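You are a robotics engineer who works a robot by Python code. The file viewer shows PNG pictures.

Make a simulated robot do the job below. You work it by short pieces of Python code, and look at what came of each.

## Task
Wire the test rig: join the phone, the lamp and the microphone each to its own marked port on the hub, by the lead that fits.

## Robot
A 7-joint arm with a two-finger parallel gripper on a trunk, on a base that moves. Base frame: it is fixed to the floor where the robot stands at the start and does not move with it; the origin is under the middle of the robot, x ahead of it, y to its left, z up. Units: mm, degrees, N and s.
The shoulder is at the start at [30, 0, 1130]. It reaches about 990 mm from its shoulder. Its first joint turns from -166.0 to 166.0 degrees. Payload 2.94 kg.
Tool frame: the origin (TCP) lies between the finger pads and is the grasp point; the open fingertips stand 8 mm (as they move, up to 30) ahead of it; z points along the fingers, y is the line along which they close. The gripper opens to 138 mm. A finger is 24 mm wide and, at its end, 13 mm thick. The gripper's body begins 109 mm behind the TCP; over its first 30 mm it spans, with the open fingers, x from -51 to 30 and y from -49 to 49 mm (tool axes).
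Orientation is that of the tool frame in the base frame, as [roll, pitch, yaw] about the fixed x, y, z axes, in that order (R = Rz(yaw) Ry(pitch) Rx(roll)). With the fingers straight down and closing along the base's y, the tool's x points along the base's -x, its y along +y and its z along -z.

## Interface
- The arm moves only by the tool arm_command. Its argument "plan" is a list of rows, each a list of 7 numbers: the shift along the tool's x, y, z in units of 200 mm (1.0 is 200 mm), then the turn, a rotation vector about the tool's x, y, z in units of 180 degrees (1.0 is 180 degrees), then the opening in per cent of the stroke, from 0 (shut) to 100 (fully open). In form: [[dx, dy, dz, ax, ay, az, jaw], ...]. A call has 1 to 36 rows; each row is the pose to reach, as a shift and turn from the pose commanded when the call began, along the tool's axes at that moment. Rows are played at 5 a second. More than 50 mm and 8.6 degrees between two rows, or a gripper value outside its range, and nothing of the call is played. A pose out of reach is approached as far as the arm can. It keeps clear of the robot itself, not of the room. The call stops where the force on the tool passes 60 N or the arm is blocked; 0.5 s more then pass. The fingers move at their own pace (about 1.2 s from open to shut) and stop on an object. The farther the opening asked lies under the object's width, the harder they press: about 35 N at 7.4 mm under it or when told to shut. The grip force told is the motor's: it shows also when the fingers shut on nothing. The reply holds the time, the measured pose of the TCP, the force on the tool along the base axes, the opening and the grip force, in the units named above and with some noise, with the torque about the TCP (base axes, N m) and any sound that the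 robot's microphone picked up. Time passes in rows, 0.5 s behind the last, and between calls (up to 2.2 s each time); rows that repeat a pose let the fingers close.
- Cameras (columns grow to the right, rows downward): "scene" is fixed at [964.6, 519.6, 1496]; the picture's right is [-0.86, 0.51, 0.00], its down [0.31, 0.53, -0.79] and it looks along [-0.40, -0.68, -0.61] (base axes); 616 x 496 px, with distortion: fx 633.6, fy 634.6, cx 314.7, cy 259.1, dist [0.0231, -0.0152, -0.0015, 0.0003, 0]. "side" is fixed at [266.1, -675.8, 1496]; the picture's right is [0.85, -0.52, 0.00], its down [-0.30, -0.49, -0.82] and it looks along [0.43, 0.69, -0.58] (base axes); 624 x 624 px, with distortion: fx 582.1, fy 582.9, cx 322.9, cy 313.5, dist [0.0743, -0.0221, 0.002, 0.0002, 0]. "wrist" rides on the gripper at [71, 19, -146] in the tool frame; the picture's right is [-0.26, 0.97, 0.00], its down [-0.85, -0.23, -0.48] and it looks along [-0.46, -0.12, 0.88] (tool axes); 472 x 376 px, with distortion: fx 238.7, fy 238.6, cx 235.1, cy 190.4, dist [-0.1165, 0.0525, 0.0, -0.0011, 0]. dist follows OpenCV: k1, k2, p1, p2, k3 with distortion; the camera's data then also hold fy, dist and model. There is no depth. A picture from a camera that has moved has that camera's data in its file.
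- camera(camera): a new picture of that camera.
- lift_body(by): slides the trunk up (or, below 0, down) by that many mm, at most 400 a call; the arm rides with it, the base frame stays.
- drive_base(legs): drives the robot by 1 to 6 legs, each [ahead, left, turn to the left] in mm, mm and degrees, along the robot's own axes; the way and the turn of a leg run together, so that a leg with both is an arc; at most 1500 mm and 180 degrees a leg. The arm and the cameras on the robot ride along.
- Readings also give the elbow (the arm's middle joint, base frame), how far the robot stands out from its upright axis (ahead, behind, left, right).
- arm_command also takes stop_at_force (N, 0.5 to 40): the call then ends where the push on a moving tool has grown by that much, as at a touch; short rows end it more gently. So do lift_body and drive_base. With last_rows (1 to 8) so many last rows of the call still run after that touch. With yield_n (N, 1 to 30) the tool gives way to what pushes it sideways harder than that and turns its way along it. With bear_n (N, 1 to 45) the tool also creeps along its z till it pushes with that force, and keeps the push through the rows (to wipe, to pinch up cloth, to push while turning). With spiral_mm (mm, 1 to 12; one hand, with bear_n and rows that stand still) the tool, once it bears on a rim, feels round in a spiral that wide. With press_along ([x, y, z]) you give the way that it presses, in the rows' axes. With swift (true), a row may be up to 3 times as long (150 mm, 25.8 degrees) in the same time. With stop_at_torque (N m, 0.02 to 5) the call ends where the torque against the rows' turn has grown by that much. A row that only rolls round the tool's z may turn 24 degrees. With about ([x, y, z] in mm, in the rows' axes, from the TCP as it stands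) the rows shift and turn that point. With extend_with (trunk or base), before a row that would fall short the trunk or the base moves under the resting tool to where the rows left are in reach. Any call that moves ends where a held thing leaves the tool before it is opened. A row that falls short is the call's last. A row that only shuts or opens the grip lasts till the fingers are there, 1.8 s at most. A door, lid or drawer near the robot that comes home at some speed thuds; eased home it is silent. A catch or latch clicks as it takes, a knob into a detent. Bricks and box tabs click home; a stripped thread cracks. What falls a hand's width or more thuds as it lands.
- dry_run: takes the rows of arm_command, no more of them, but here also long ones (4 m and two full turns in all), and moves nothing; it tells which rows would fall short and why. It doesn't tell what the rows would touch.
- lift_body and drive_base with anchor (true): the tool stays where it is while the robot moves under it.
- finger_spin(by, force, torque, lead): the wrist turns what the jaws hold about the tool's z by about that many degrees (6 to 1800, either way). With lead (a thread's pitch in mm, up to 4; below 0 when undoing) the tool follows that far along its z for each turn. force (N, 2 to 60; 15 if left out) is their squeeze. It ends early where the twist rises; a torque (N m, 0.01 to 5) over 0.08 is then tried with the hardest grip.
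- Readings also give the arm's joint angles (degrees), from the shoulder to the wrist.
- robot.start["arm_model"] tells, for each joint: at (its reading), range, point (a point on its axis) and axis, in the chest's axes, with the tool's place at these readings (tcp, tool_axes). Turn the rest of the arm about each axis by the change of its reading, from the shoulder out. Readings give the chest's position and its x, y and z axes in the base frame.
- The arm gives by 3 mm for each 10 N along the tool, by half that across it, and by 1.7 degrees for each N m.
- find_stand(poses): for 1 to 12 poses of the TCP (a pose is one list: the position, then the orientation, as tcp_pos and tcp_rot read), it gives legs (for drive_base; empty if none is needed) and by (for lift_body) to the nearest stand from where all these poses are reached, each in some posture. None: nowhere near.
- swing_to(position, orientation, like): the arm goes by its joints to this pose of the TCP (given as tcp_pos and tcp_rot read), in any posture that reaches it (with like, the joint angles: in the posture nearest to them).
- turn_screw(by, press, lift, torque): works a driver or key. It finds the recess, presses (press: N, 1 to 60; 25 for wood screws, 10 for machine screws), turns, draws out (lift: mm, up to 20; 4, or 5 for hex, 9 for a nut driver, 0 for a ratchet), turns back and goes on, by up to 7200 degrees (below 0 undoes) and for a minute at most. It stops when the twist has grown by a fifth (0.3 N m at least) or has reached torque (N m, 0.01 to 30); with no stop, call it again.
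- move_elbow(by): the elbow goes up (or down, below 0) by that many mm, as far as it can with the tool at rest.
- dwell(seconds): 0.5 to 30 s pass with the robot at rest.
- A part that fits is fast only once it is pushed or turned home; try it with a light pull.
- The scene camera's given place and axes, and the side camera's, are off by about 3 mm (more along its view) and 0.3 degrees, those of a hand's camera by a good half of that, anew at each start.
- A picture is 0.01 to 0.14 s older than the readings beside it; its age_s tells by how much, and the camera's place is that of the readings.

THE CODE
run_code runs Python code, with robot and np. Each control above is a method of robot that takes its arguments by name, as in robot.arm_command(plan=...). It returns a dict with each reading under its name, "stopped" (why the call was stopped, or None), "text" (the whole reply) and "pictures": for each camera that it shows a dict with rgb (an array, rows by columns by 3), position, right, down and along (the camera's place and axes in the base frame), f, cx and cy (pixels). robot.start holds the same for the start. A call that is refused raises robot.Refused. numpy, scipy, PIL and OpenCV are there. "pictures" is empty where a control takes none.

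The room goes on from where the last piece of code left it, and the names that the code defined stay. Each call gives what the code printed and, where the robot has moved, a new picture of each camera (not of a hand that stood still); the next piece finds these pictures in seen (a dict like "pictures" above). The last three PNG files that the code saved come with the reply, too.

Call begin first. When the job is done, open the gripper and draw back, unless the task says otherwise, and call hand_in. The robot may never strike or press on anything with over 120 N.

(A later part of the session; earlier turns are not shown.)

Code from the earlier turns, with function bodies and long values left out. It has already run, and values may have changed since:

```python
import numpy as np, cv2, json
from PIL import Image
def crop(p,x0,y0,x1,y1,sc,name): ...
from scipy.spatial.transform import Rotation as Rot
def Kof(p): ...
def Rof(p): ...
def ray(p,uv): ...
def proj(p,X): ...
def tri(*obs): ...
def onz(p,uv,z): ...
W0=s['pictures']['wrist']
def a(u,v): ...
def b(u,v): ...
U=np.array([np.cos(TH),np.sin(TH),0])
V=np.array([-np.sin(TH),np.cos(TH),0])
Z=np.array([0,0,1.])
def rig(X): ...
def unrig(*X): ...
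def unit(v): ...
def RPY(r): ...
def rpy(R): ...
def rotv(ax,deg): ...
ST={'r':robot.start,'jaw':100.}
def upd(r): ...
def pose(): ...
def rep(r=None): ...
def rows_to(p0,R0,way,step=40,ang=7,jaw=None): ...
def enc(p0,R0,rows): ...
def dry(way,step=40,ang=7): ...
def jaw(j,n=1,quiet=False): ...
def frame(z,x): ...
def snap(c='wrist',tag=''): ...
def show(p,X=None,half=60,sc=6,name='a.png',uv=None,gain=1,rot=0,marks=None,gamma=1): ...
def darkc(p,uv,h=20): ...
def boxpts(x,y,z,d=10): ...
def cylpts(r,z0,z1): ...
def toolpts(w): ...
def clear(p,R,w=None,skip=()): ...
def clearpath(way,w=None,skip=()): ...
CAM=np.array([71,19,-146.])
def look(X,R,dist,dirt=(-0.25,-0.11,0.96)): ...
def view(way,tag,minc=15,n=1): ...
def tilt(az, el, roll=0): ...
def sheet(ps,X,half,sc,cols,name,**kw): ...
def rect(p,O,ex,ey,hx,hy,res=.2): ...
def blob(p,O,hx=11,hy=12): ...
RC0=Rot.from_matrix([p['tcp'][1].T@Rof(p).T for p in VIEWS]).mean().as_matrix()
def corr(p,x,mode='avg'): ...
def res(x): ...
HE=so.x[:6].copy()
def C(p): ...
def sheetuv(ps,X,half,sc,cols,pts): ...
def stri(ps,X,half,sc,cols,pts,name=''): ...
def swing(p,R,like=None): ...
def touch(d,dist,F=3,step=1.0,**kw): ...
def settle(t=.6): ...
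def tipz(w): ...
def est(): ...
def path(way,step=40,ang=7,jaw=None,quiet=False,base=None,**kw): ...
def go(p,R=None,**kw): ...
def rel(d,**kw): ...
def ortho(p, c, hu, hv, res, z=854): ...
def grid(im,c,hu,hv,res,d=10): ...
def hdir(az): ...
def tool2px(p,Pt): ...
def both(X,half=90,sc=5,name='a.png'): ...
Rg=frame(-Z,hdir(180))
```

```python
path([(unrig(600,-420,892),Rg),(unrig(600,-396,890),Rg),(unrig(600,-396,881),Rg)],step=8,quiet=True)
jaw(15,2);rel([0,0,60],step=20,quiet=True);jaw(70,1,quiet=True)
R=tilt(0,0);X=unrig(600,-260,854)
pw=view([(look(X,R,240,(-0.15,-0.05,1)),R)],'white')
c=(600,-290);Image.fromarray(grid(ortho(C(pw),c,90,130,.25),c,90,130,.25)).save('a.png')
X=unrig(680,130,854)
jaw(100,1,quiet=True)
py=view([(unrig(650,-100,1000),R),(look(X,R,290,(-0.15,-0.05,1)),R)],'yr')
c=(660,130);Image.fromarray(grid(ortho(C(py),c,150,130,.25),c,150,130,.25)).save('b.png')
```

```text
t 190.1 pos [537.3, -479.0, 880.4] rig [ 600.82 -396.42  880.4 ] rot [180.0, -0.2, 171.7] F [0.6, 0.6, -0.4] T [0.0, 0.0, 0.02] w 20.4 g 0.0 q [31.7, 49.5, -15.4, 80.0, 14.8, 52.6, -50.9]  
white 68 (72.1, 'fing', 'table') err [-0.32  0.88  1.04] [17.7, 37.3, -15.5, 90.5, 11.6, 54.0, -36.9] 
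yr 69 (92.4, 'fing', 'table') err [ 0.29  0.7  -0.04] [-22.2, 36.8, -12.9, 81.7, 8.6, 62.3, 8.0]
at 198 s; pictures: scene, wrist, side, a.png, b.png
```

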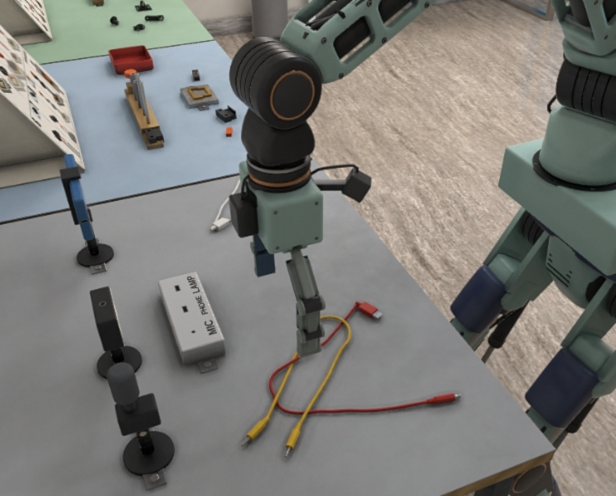

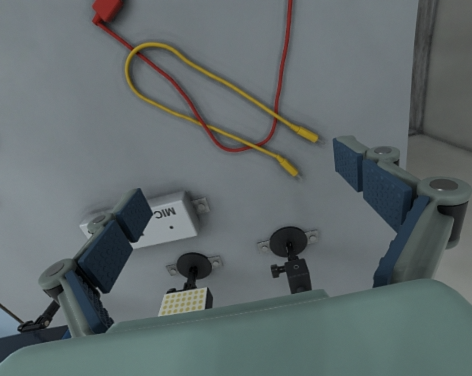

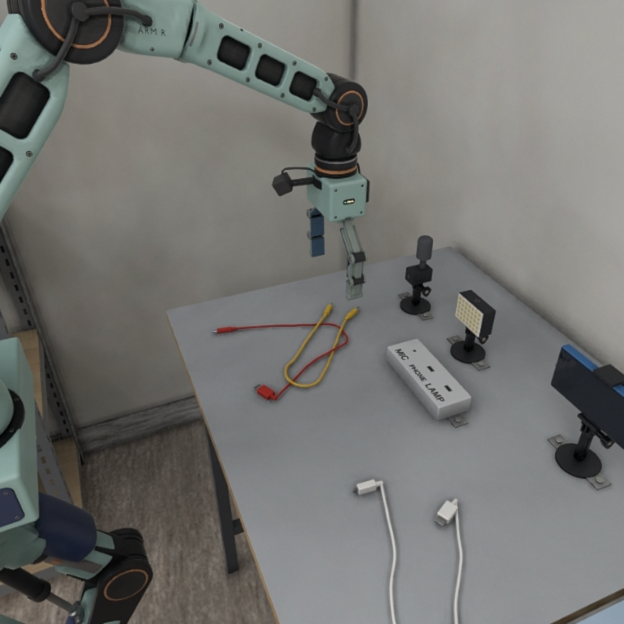

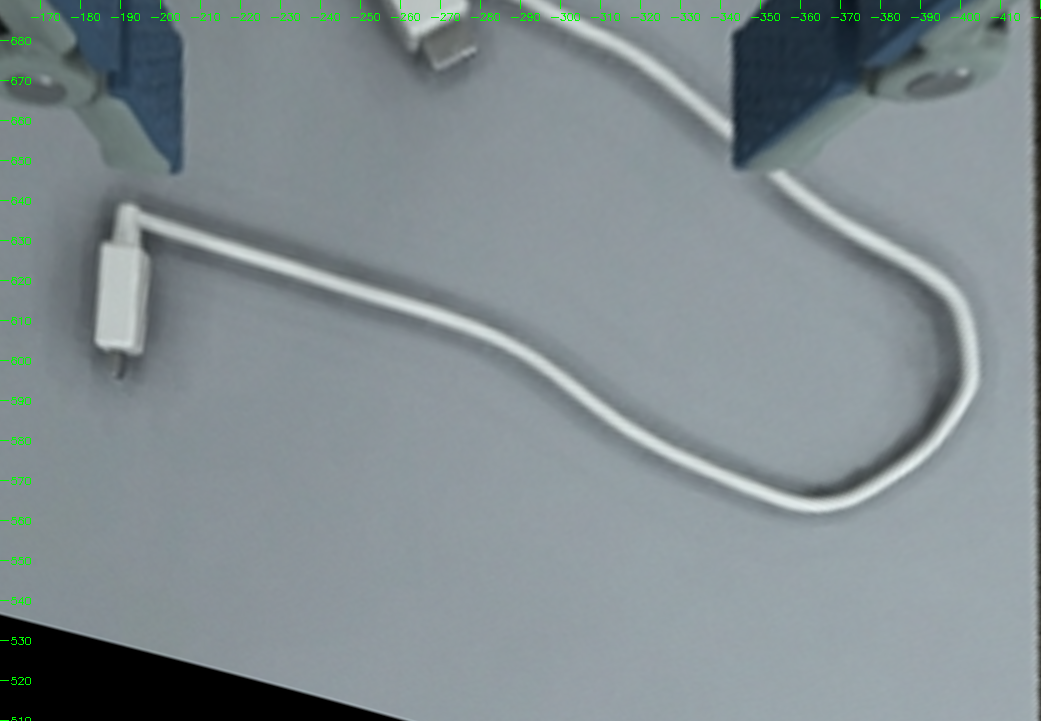

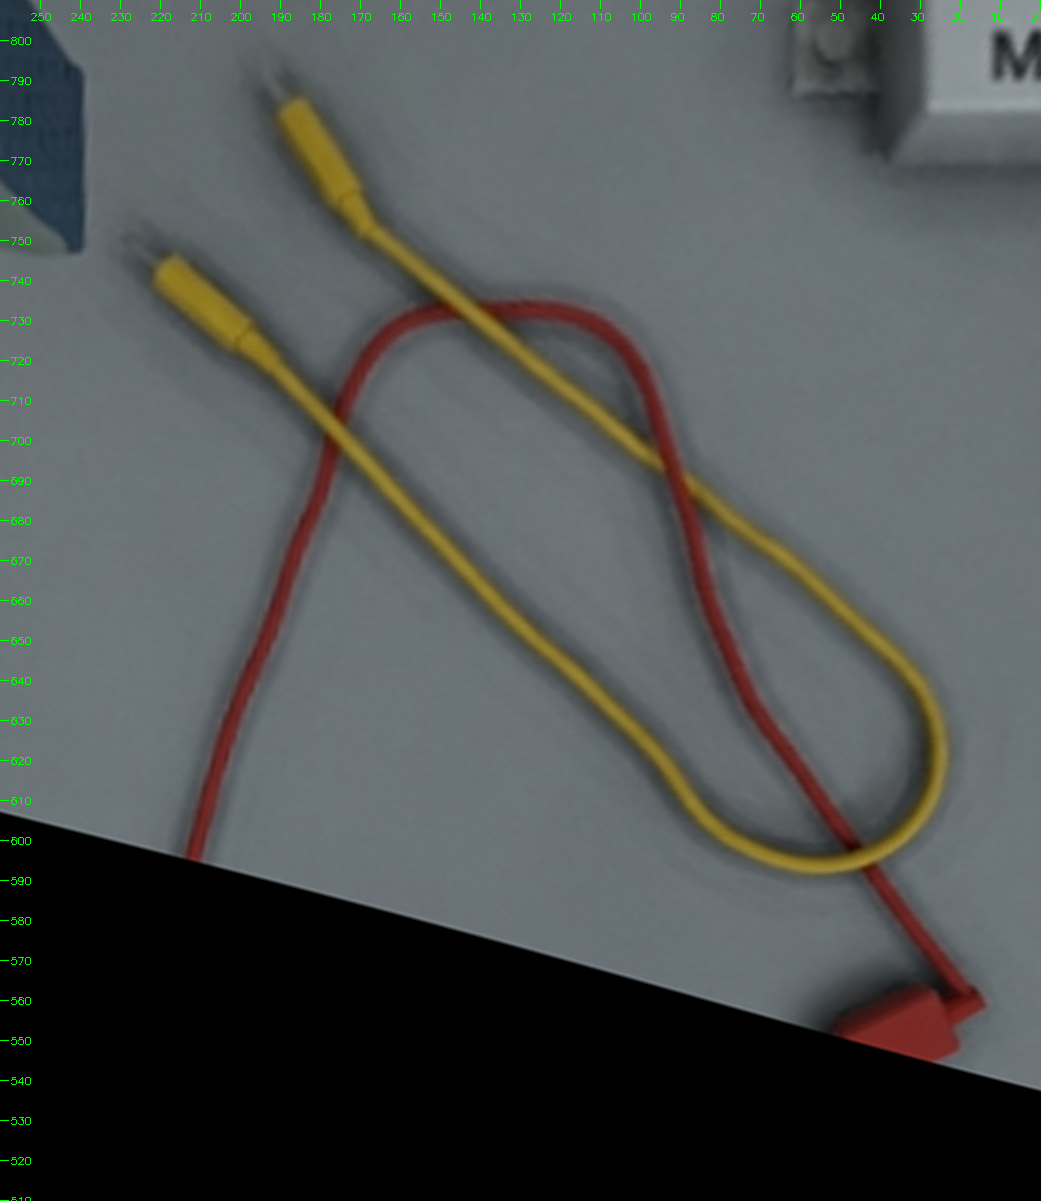

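```python
def drive(a_,l=0,t=0,**kw):
    upd(robot.dwell(seconds=.5));t1=ST['r']['t'];r=upd(robot.drive_base(legs=[[a_,l,t]],**kw));ST['est']=None
    print('drive',a_,l,'took',round(r['t']-t1,2),r['stopped'],rig([*r['robot x, y, heading'][:2],0]),r['robot x, y, heading'][2]);return r
go(unrig(620,100,1050),quiet=True)
for i in range(3):
    t1=ST['r']['t'];r=drive(22)
    if r['stopped'] or r['t']-t1>2.2: break
print(r['text'])
```

```text
drive 22 0 took 1.0 None [152.23  -9.93   0.  ] -8.4
drive 22 0 took 1.0 None [169.2  -11.29   0.  ] -8.0
drive 22 0 took 1.1 None [194.67 -11.32   0.  ] -8.0
t: 203.8
tcp_pos: [694.0, 0.7, 1049.1]
tcp_rot: [-179.9, 0.2, 171.7]
force: [-0.1, 0.4, 0.1]
ft_torque: [0.04, 0.0, 0.02]
width: 137.6
grasp_force: 0.0
joint angles: [-24.6, 19.4, -14.1, 99.5, 5.2, 61.6, 9.0]
elbow: [369.1, -6.3, 1460.3]
trunk travel left (down, up): [-350.0, 103.0]
robot x, y, heading: [191.0, -39.3, -8.0]
stands out: [543.0, 283.0, 283.0, 283.0]
chest position: [193.0, -37.2, 1131.6]
chest axes: [[0.99, -0.1409, -0.0003], [0.1409, 0.99, 0.0], [0.0003, 0.0, 1.0]]
at 204 s; pictures: scene, wrist, side
```

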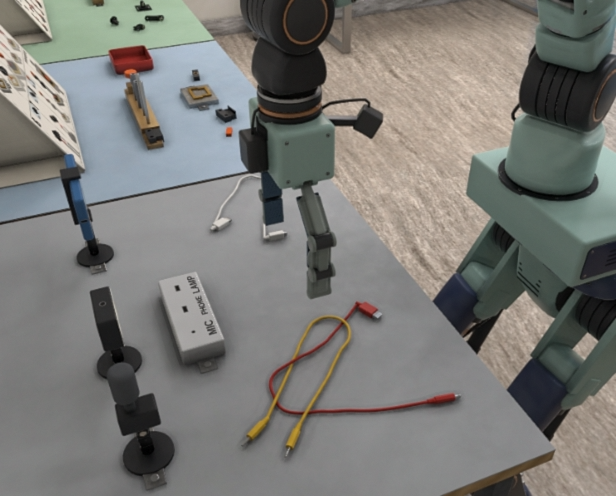

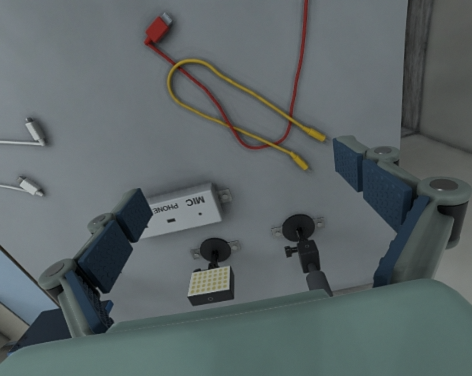

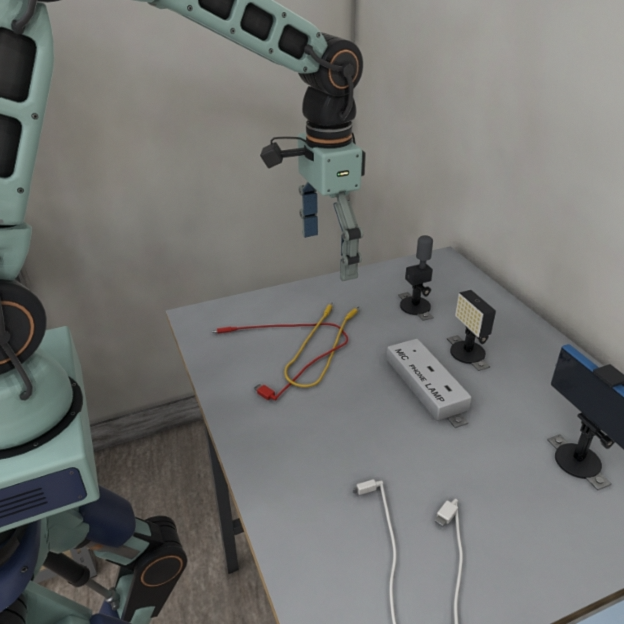

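```python
def plugview(c,az,side,tag='plug',z=854.5,h=30,d=215,R=None,name='a.png'):
    X=unrig(*c,z)
    R=frame(-Z,side*hdir(az)) if R is None else R
    p=view([(look(X,R,d,(-0.12,-0.05,1)),R)],tag)
    if p is not None: Image.fromarray(grid(ortho(C(p),c,h,h,h/400,z),c,h,h,h/400,5)).save(name)
    return p
def o2r(c,h,px): return np.array([c[0]+h-px[1]*h/400,c[1]+h-px[0]*h/400])
jaw(60,2,quiet=True)
py=plugview((735,209),46,-1)
```

```text
plug 70 (48.2, 'fing', 'table') err [-1.81 -0.38  0.79] [-24.4, 46.6, -1.0, 75.8, 0.9, 57.6, -22.5]
at 207 s; pictures: scene, wrist, side, a.png
```

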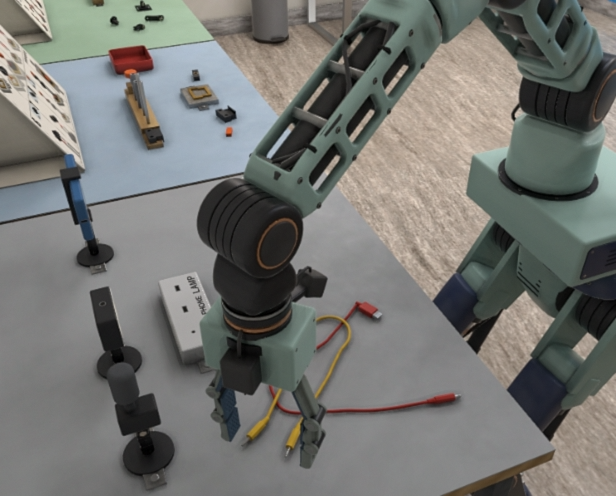

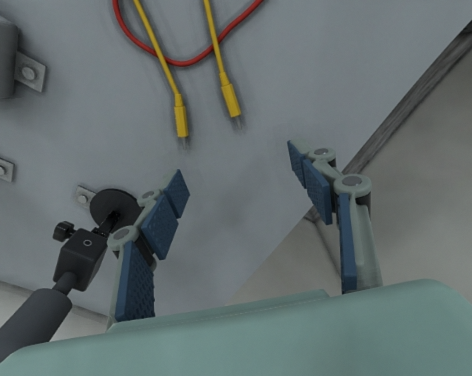

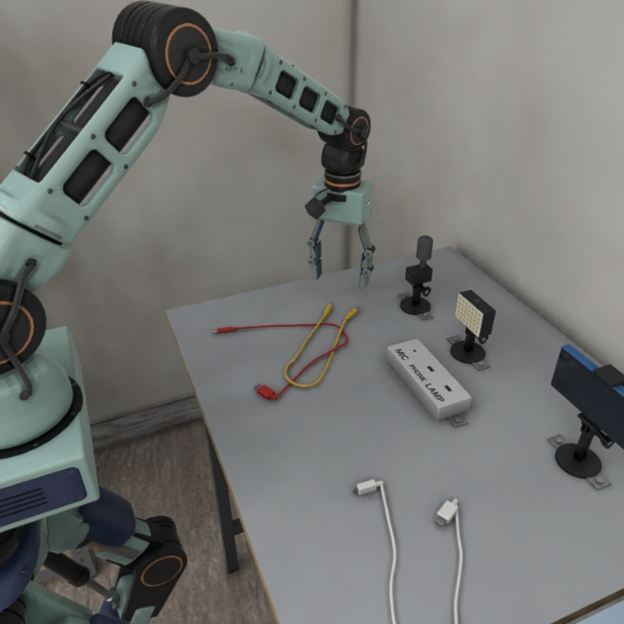

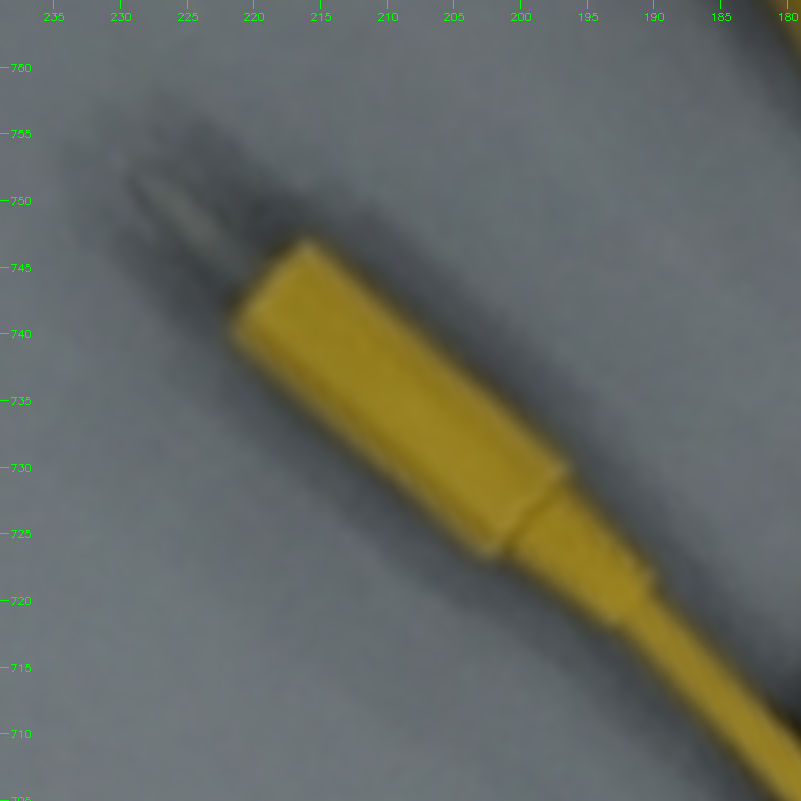

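```python
def grasp_pose(S,a,al,side,gap,w,h=0):
    ca,sa=np.cos(np.radians(al)),np.sin(np.radians(al))
    z=-ca*Z+sa*a;e=ca*a+sa*Z;R=frame(z,side*e)
    F=np.array([S[0],S[1],0])-(gap+12*ca)*a+Z*(850+12*sa+h)
    return F-tipz(w)*z,R
def plugpose(c,h,front,rear,z):
    f=o2r(c,h,np.mean(front,0));b_=o2r(c,h,np.mean(rear,0));S=unrig(*f,z);a_=unit(S-unrig(*b_,z))
    print('shoulder',f,'len',np.linalg.norm(f-b_),'az',np.degrees(np.arctan2(a_@V,a_@U)));return S,a_
S,a_=plugpose((735,209),30,[(307,237),(228,331)],[(572,468),(492,563)],854.5)
T,R=grasp_pose(S,a_,10,-1,3,9)
way=[(T+Z*40,R),(T+Z*14,R)];print(dry(way),clearpath(way,18))
path(way,jaw=13.5,step=20);settle()
p=C(snap());w=ST['r']['width']
def footprint(p,w,dz):
    T,R=p['tcp'];return T+np.array([[sx*12,sy*(w/2+t),tipz(w)] for sx in(1,-1) for sy in (1,-1) for t in (0,13)])@R.T-Z*dz
show(p,S-13*a_,45,10,'a.png',marks=np.vstack([footprint(p,w,10),S,S-26*a_]))
```

```text
shoulder [743.7  218.94] len 26.362526671394807 az 48.8064077957287
every row is in reach ((13.4, 'fing', 'table'), 5, 6)
t 208.7 pos [751.6, 94.7, 895.2] rig [730.06 202.21 895.2 ] rot [179.9, 10.0, -139.8] F [0.4, 0.6, 0.8] T [-0.02, 0.0, -0.03] w 18.2 g 0.1 q [-17.5, 37.1, 3.6, 100.3, 4.6, 34.1, -31.9]  
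a.png origin 191 118 scale 10
at 209 s; pictures: scene, wrist, side, a.png
```

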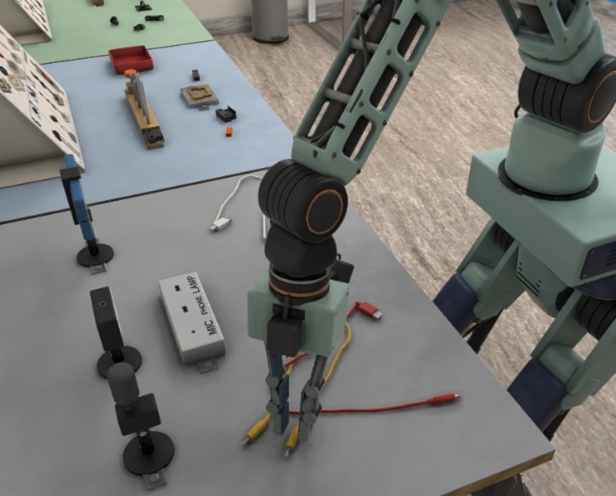

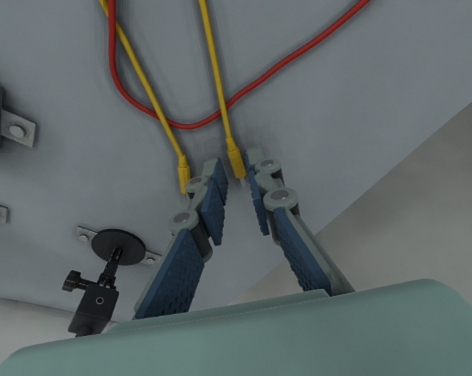

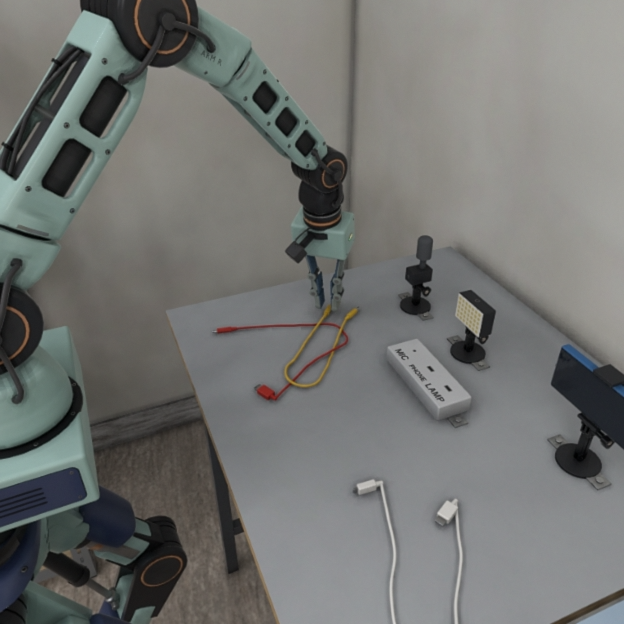

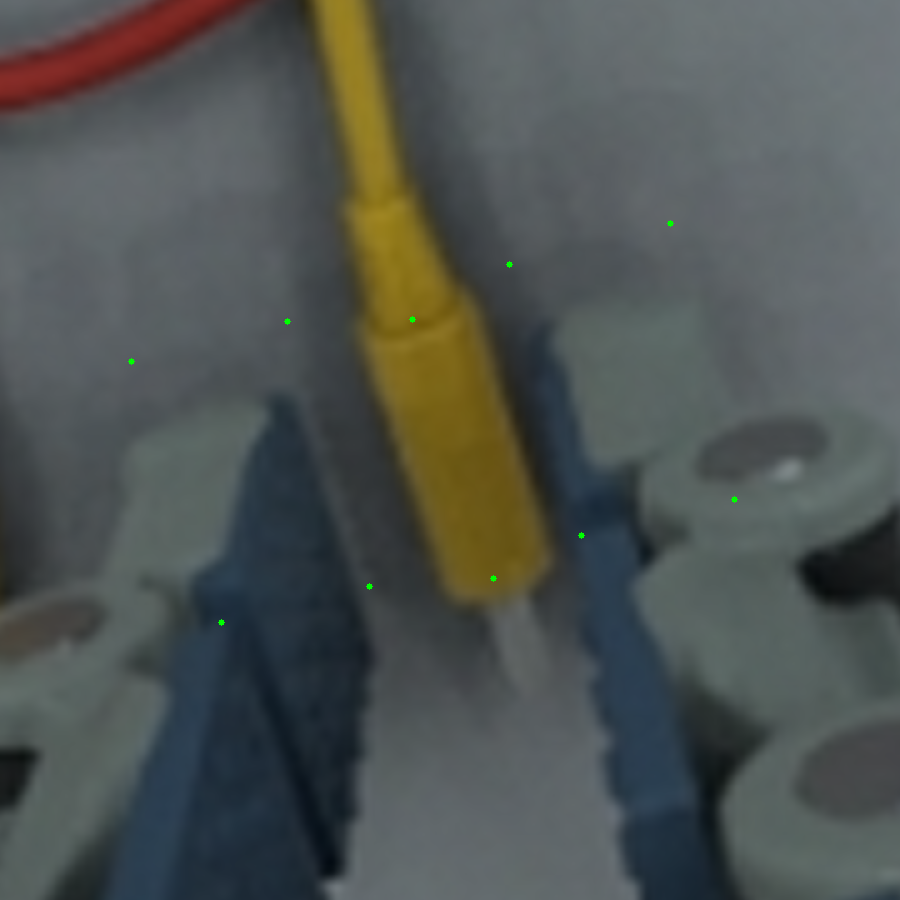

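```python
def TP(p):
    q=dict(p);q['position']=CAM+RC0@HE[:3];Rn=RC0@Rot.from_rotvec(np.radians(HE[3:6])).as_matrix()
    q['right'],q['down'],q['along']=Rn.T;return q
def grab(extra=.7):
    rel([0,0,-8],quiet=True,step=4,stop_at_force=3)
    r=ST['r']
    if not r['stopped']: r=touch(-Z,12,2.5)
    ST['est']=None;rep()
    if extra: rel([0,0,-extra],quiet=True)
    print('F',settle());g0=snap(tag='pre')
    jaw(0,3);print('F',settle());g1=snap(tag='post');return g0,g1
g0,g1=grab()
T,R=g1['tcp'];St=R.T@(S-T);at=R.T@a_;print(St,at,'plan',grasp_pose(S,a_,10,-1,3,9)[0]-T)
rel([0,0,30],step=10);settle();g2=snap()
def tshow(ps,St,at,L=26,tip=13,name='a.png',half=35,sc=7):
    Image.fromarray(np.hstack([show(TP(p),St-5*at,half,sc,name=None,marks=[St,St-L*at,St+tip*at],gamma=.8) for p in ps])).save(name)
tshow([g0,g1,g2],St,at)
```

```text
t 212.3 pos [752.8, 96.9, 880.7] rig [730.93 204.56 880.7 ] rot [179.9, 9.9, -139.8] F [0.4, -1.1, 0.5] T [0.02, -0.01, 0.02] w 18.2 g 0.0 q [-17.6, 38.7, 3.6, 100.2, 4.5, 32.5, -31.8] STOP stopped in row 8: the force on the tool changed by as much as was asked; the commanded pose now lies on the row's line, as far along as the tool got
F [-0.16  0.04  1.6 ]
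t 214.4 pos [752.6, 96.8, 880.4] rig [730.74 204.43 880.4 ] rot [179.9, 9.9, -139.8] F [0.2, 0.4, 0.2] T [0.01, 0.01, -0.02] w 9.9 g 34.9 q [-17.6, 38.7, 3.6, 100.3, 4.5, 32.5, -31.8]  
F [ 0.01 -0.03 -0.08]
[-14.71  -0.14  28.86] [-0.99  0.01  0.17] plan [-0.1  -0.34 -0.35]
t 216.1 pos [752.6, 96.2, 909.0] rig [730.83 203.83 909.  ] rot [-180.0, 9.9, -139.8] F [-1.1, 0.0, -0.4] T [-0.01, -0.01, -0.02] w 9.9 g 35.4 q [-17.6, 35.7, 3.6, 99.7, 4.3, 36.1, -31.4]
at 217 s; pictures: scene, wrist, side, a.png
```

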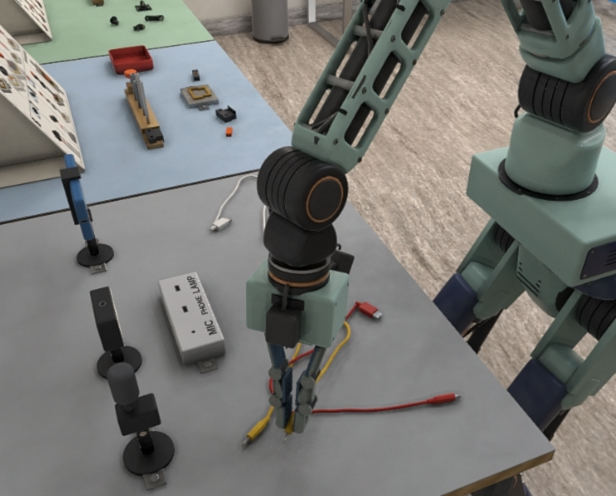

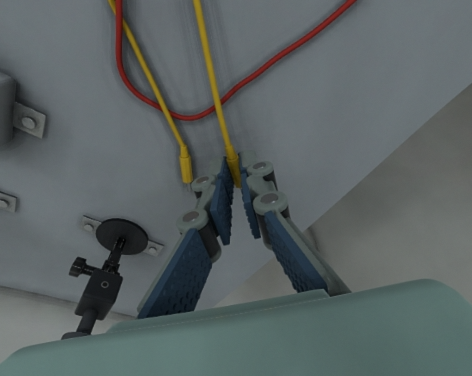

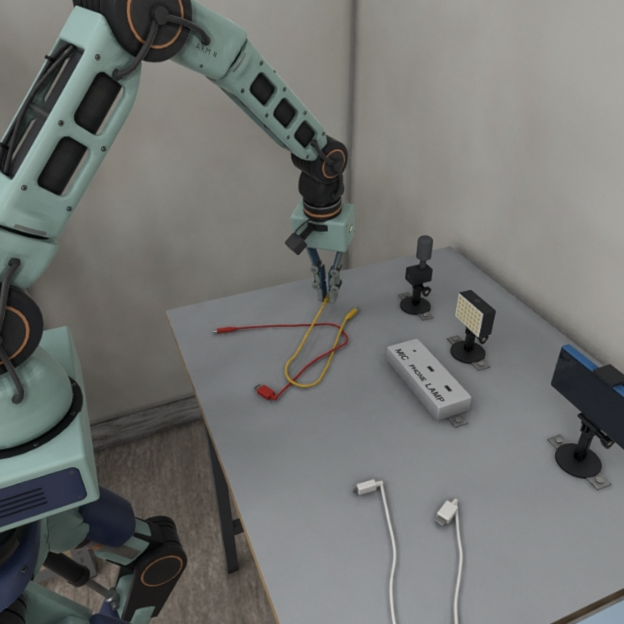

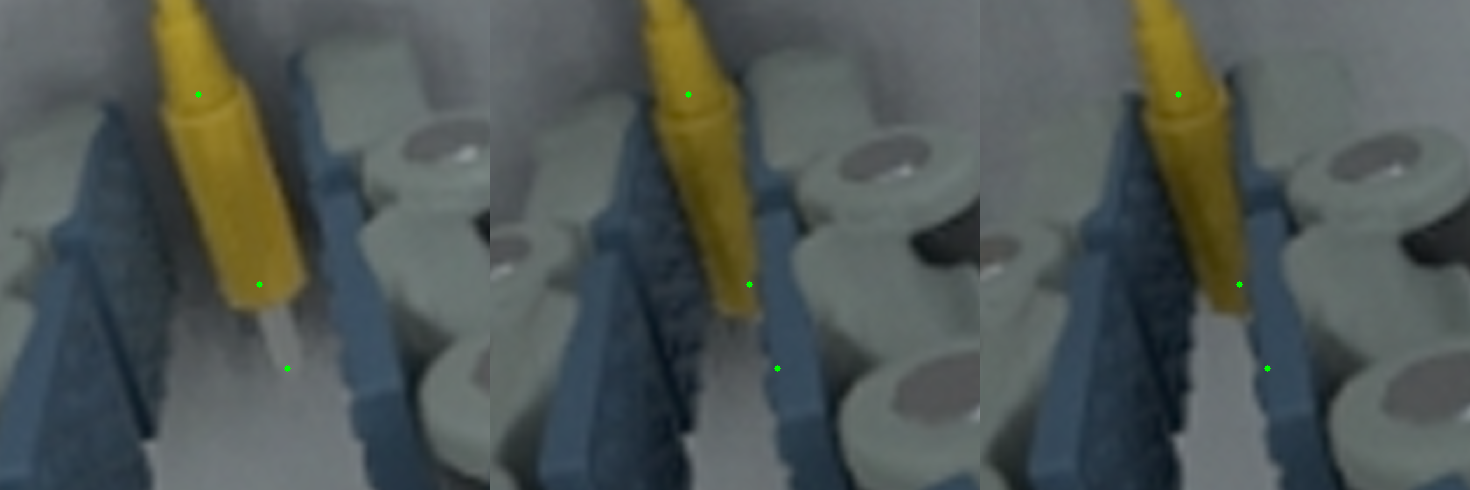

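```python
HOLD={'S':St.copy(),'a':at.copy()};HOLD['S'][1]=0;HOLD['a']=unit([at[0],0,at[2]])
Ry=frame(-Z*np.cos(np.radians(10))+U*np.sin(np.radians(10)),-U)
way=[(unrig(700,160,1000),R),(unrig(640,70,1130),Ry),(unrig(610,20,1200),Ry)];print(dry(way))
path(way,step=15);settle()
both(unrig(650,80,950),130,3,'a.png')
way=[(unrig(600,-10,1290),Ry)];print(dry(way))
path(way,step=10);settle()
both(unrig(650,80,950),130,3,'b.png')
```

```text
every row is in reach
t 223.1 pos [607.0, -69.9, 1201.3] rig [ 610.73   18.46 1201.3 ] rot [179.9, 9.8, 172.1] F [0.1, 0.6, -0.2] T [0.03, -0.01, -0.01] w 9.9 g 35.6 q [-33.7, -8.0, -26.1, 106.4, -4.9, 71.1, 8.5]  
every row is in reach
t 226.5 pos [593.1, -97.1, 1291.0] rig [ 600.9   -10.47 1291.  ] rot [-179.9, 10.2, 172.1] F [-0.3, -0.2, -0.9] T [-0.03, -0.02, 0.0] w 9.9 g 34.5 q [-31.7, -9.4, -26.9, 92.8, -5.2, 85.5, 4.5]
at 227 s; pictures: scene, wrist, side, a.png, b.png
```

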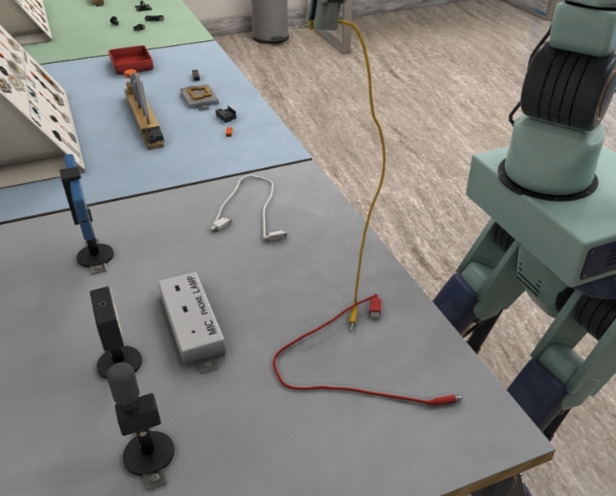

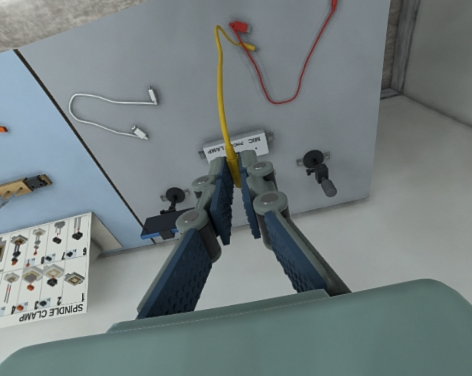

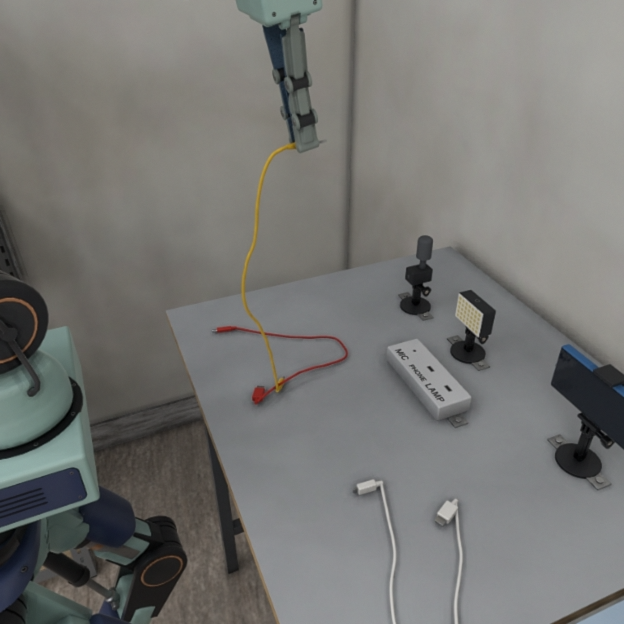

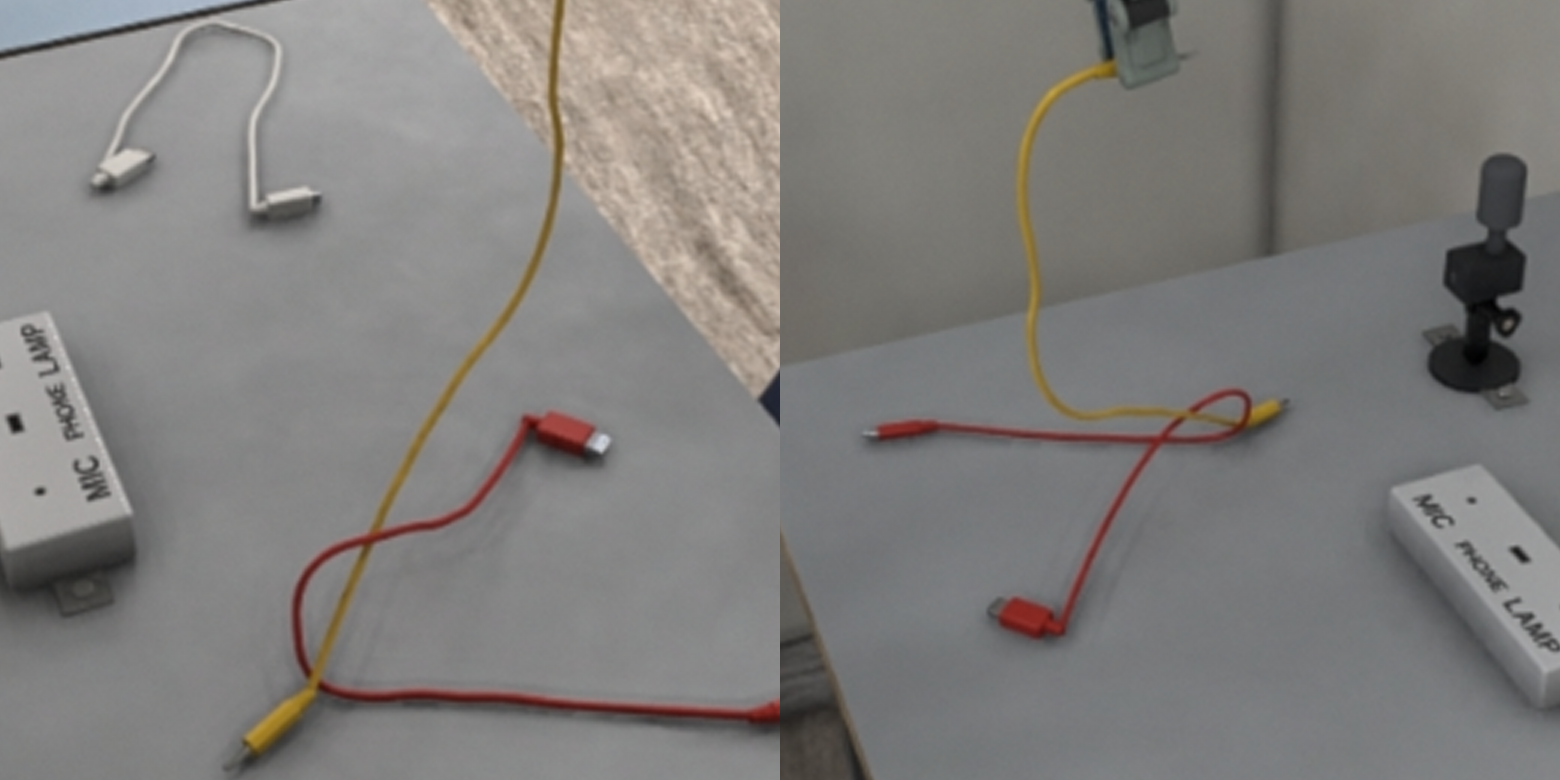

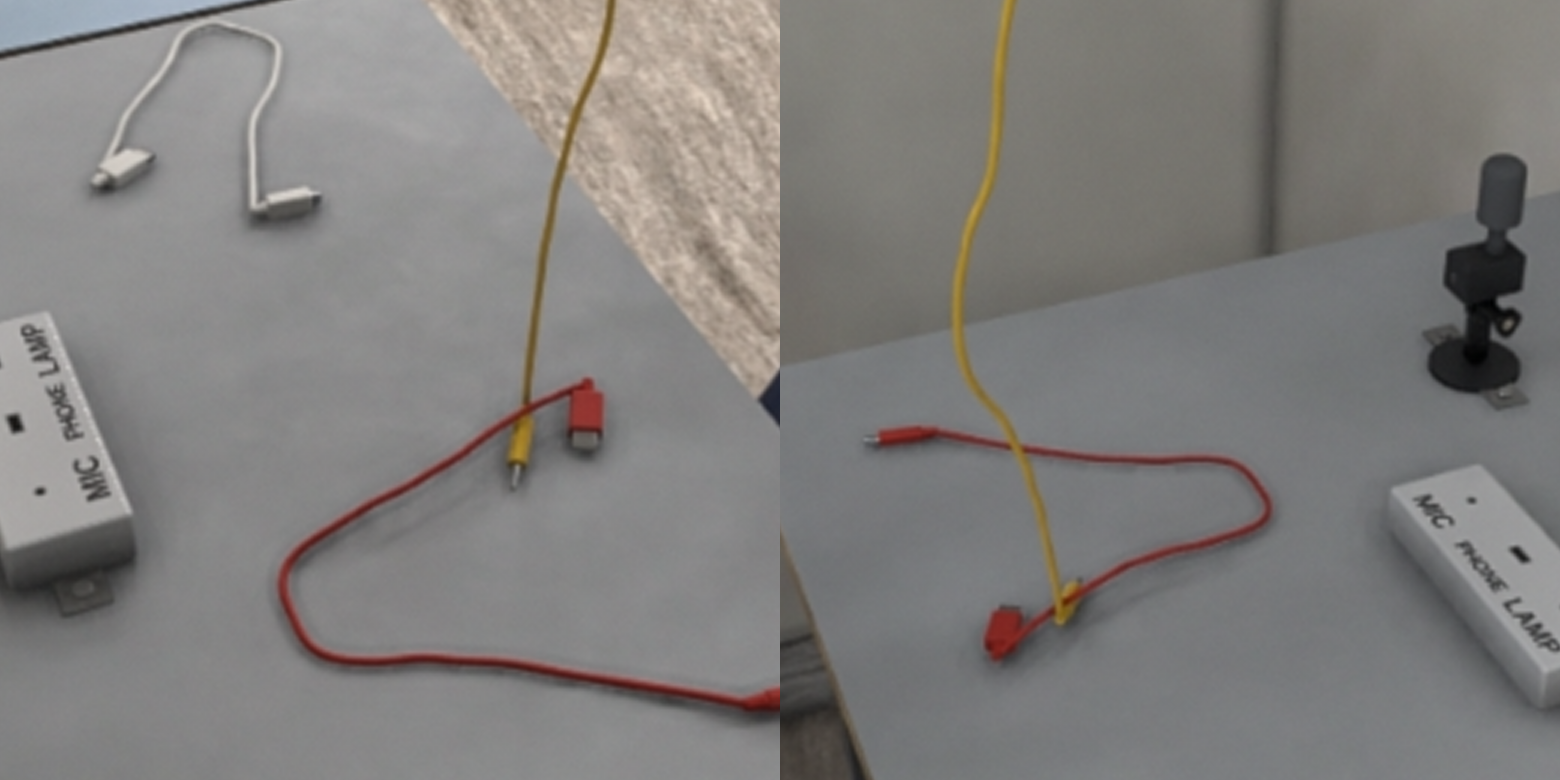

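```python
way=[(unrig(630,10,1335),Ry),(unrig(640,20,1385),Ry)];print(dry(way))
path(way,step=7);settle(1.5)
both(unrig(620,80,900),110,3,'a.png')
```

```text
every row is in reach
t 231.0 pos [636.1, -73.5, 1383.0] rig [ 640.05   19.09 1383.  ] rot [-179.8, 10.2, 171.6] F [-0.3, -0.6, -1.4] T [-0.01, -0.02, -0.01] w 9.9 g 36.3 q [-29.6, 4.0, -28.0, 64.2, 1.4, 102.1, 2.5]
at 232 s; pictures: scene, wrist, side, a.png
```

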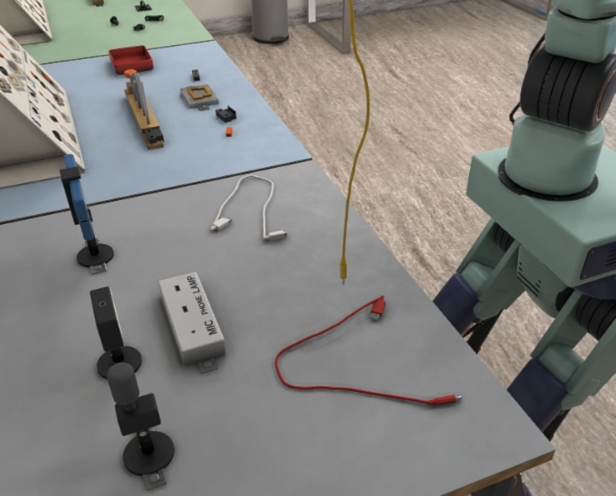

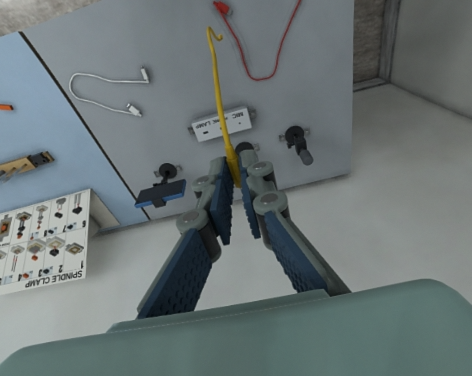

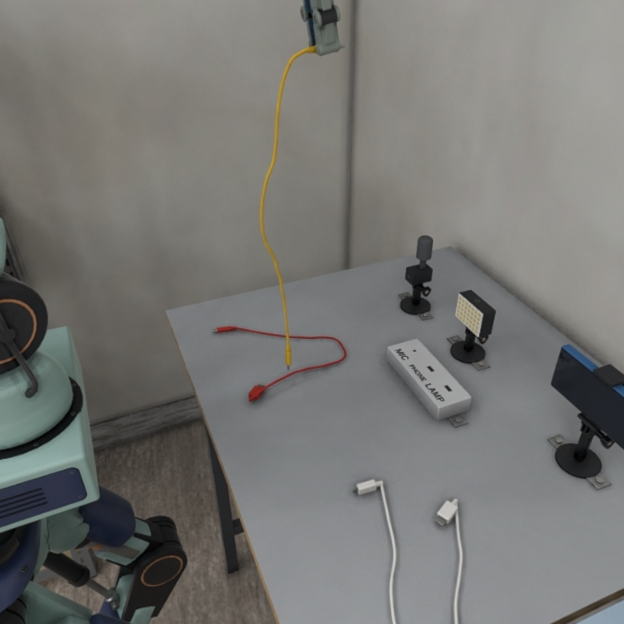

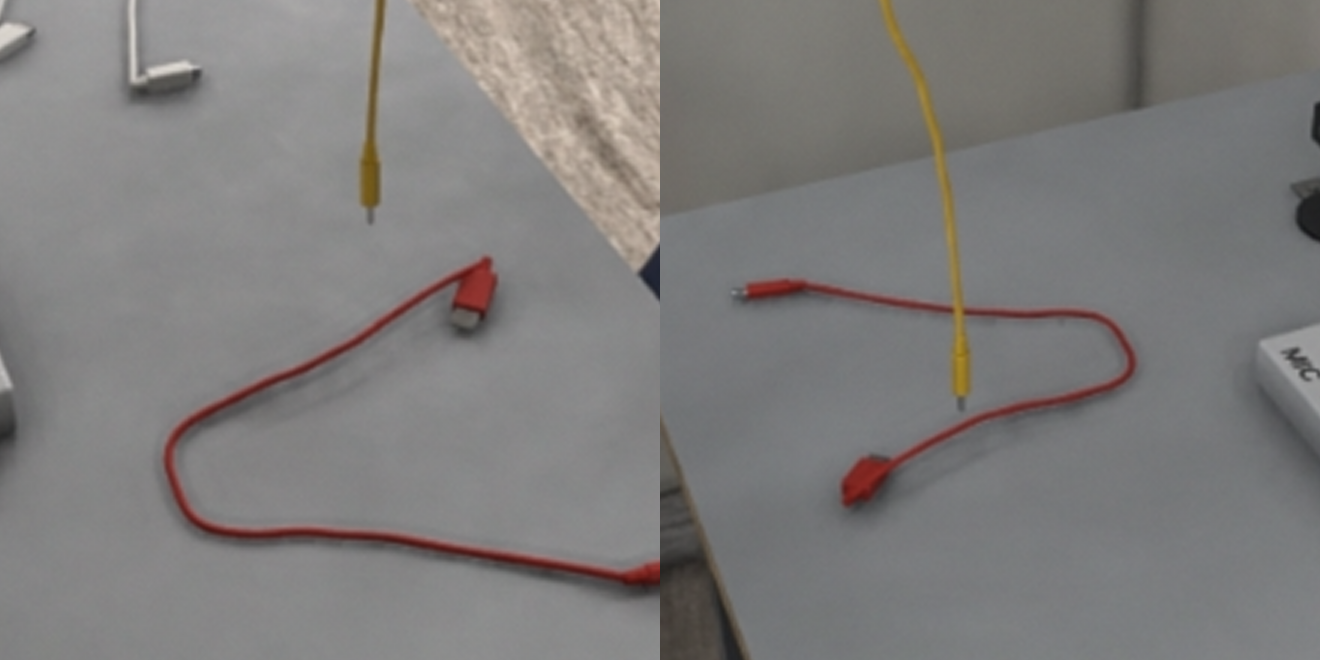

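```python
print('wall',rig(onz(W0,(385,20),0)),rig(onz(W0,(368,140),0)))
sc_=snap('scene');sd_=snap('side');print(rig(tri((sc_,(343,283)),(sd_,(288,368)))[0]))
way=[(unrig(620,150,1385),Ry),(unrig(610,265,1385),Ry)];print(dry(way))
path(way,step=12);settle(3)
both(unrig(600,250,900),110,3,'a.png')
```

```text
wall [198.45 902.29   0.  ] [767.68 893.96   0.  ]
[578.1   21.04 906.95]
every row is in reach
t 237.0 pos [640.0, 175.0, 1385.6] rig [ 608.03  265.55 1385.6 ] rot [179.6, 9.9, 171.7] F [-0.5, -0.1, -0.2] T [-0.03, 0.0, -0.01] w 9.9 g 35.4 q [-50.0, 17.3, -18.4, 46.4, 0.2, 108.6, 33.1]
at 241 s; pictures: scene, wrist, side, a.png
```

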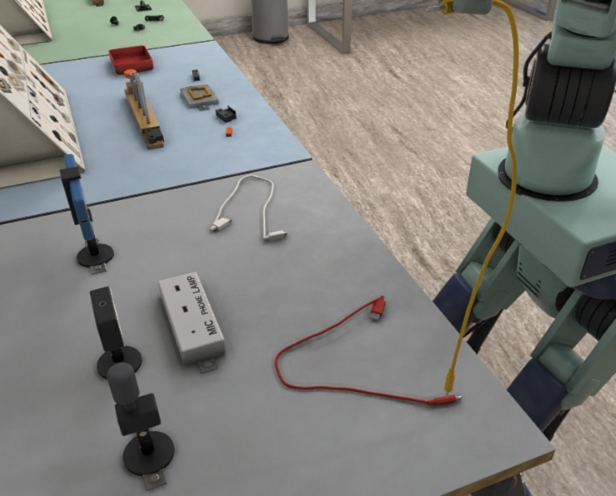

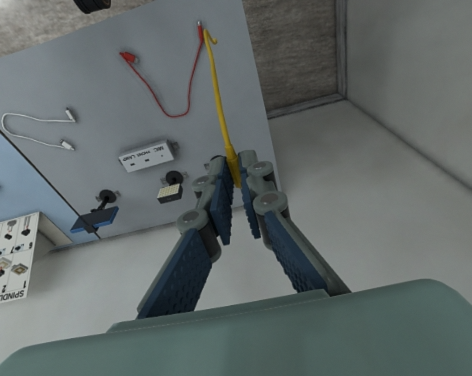

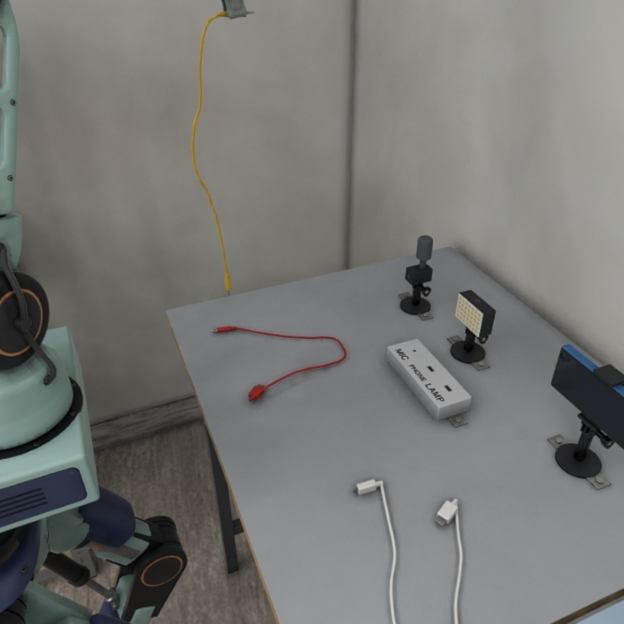

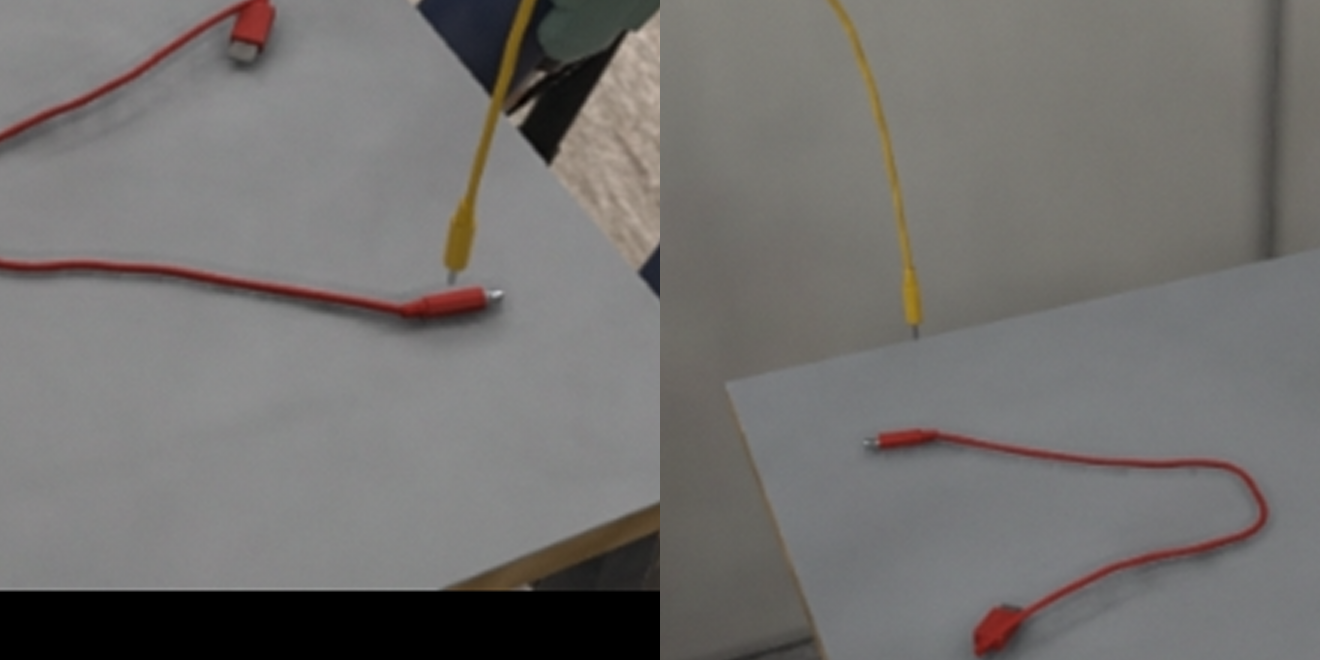

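```python
way=[(unrig(640,275,1335),Ry),(unrig(690,275,1305),Ry),(unrig(740,275,1250),Ry),(unrig(800,270,1150),Ry),(unrig(820,255,1050),Ry),(unrig(810,200,990),Ry),(unrig(800,160,965),Ry)];print(dry(way),clearpath(way,10))
path(way,step=10);settle(1)
both(unrig(730,200,900),130,3,'a.png')
```

```text
every row is in reach ((55.4, 'fing', 'mic'), 35, 39)
t 253.9 pos [814.6, 39.5, 966.5] rig [800.37 156.68 966.5 ] rot [-179.8, 10.3, 171.6] F [0.2, -0.3, -0.6] T [-0.01, -0.01, -0.03] w 9.9 g 35.3 q [-28.7, 37.5, -16.5, 86.7, 9.4, 47.5, 10.9]
at 255 s; pictures: scene, wrist, side, a.png
```

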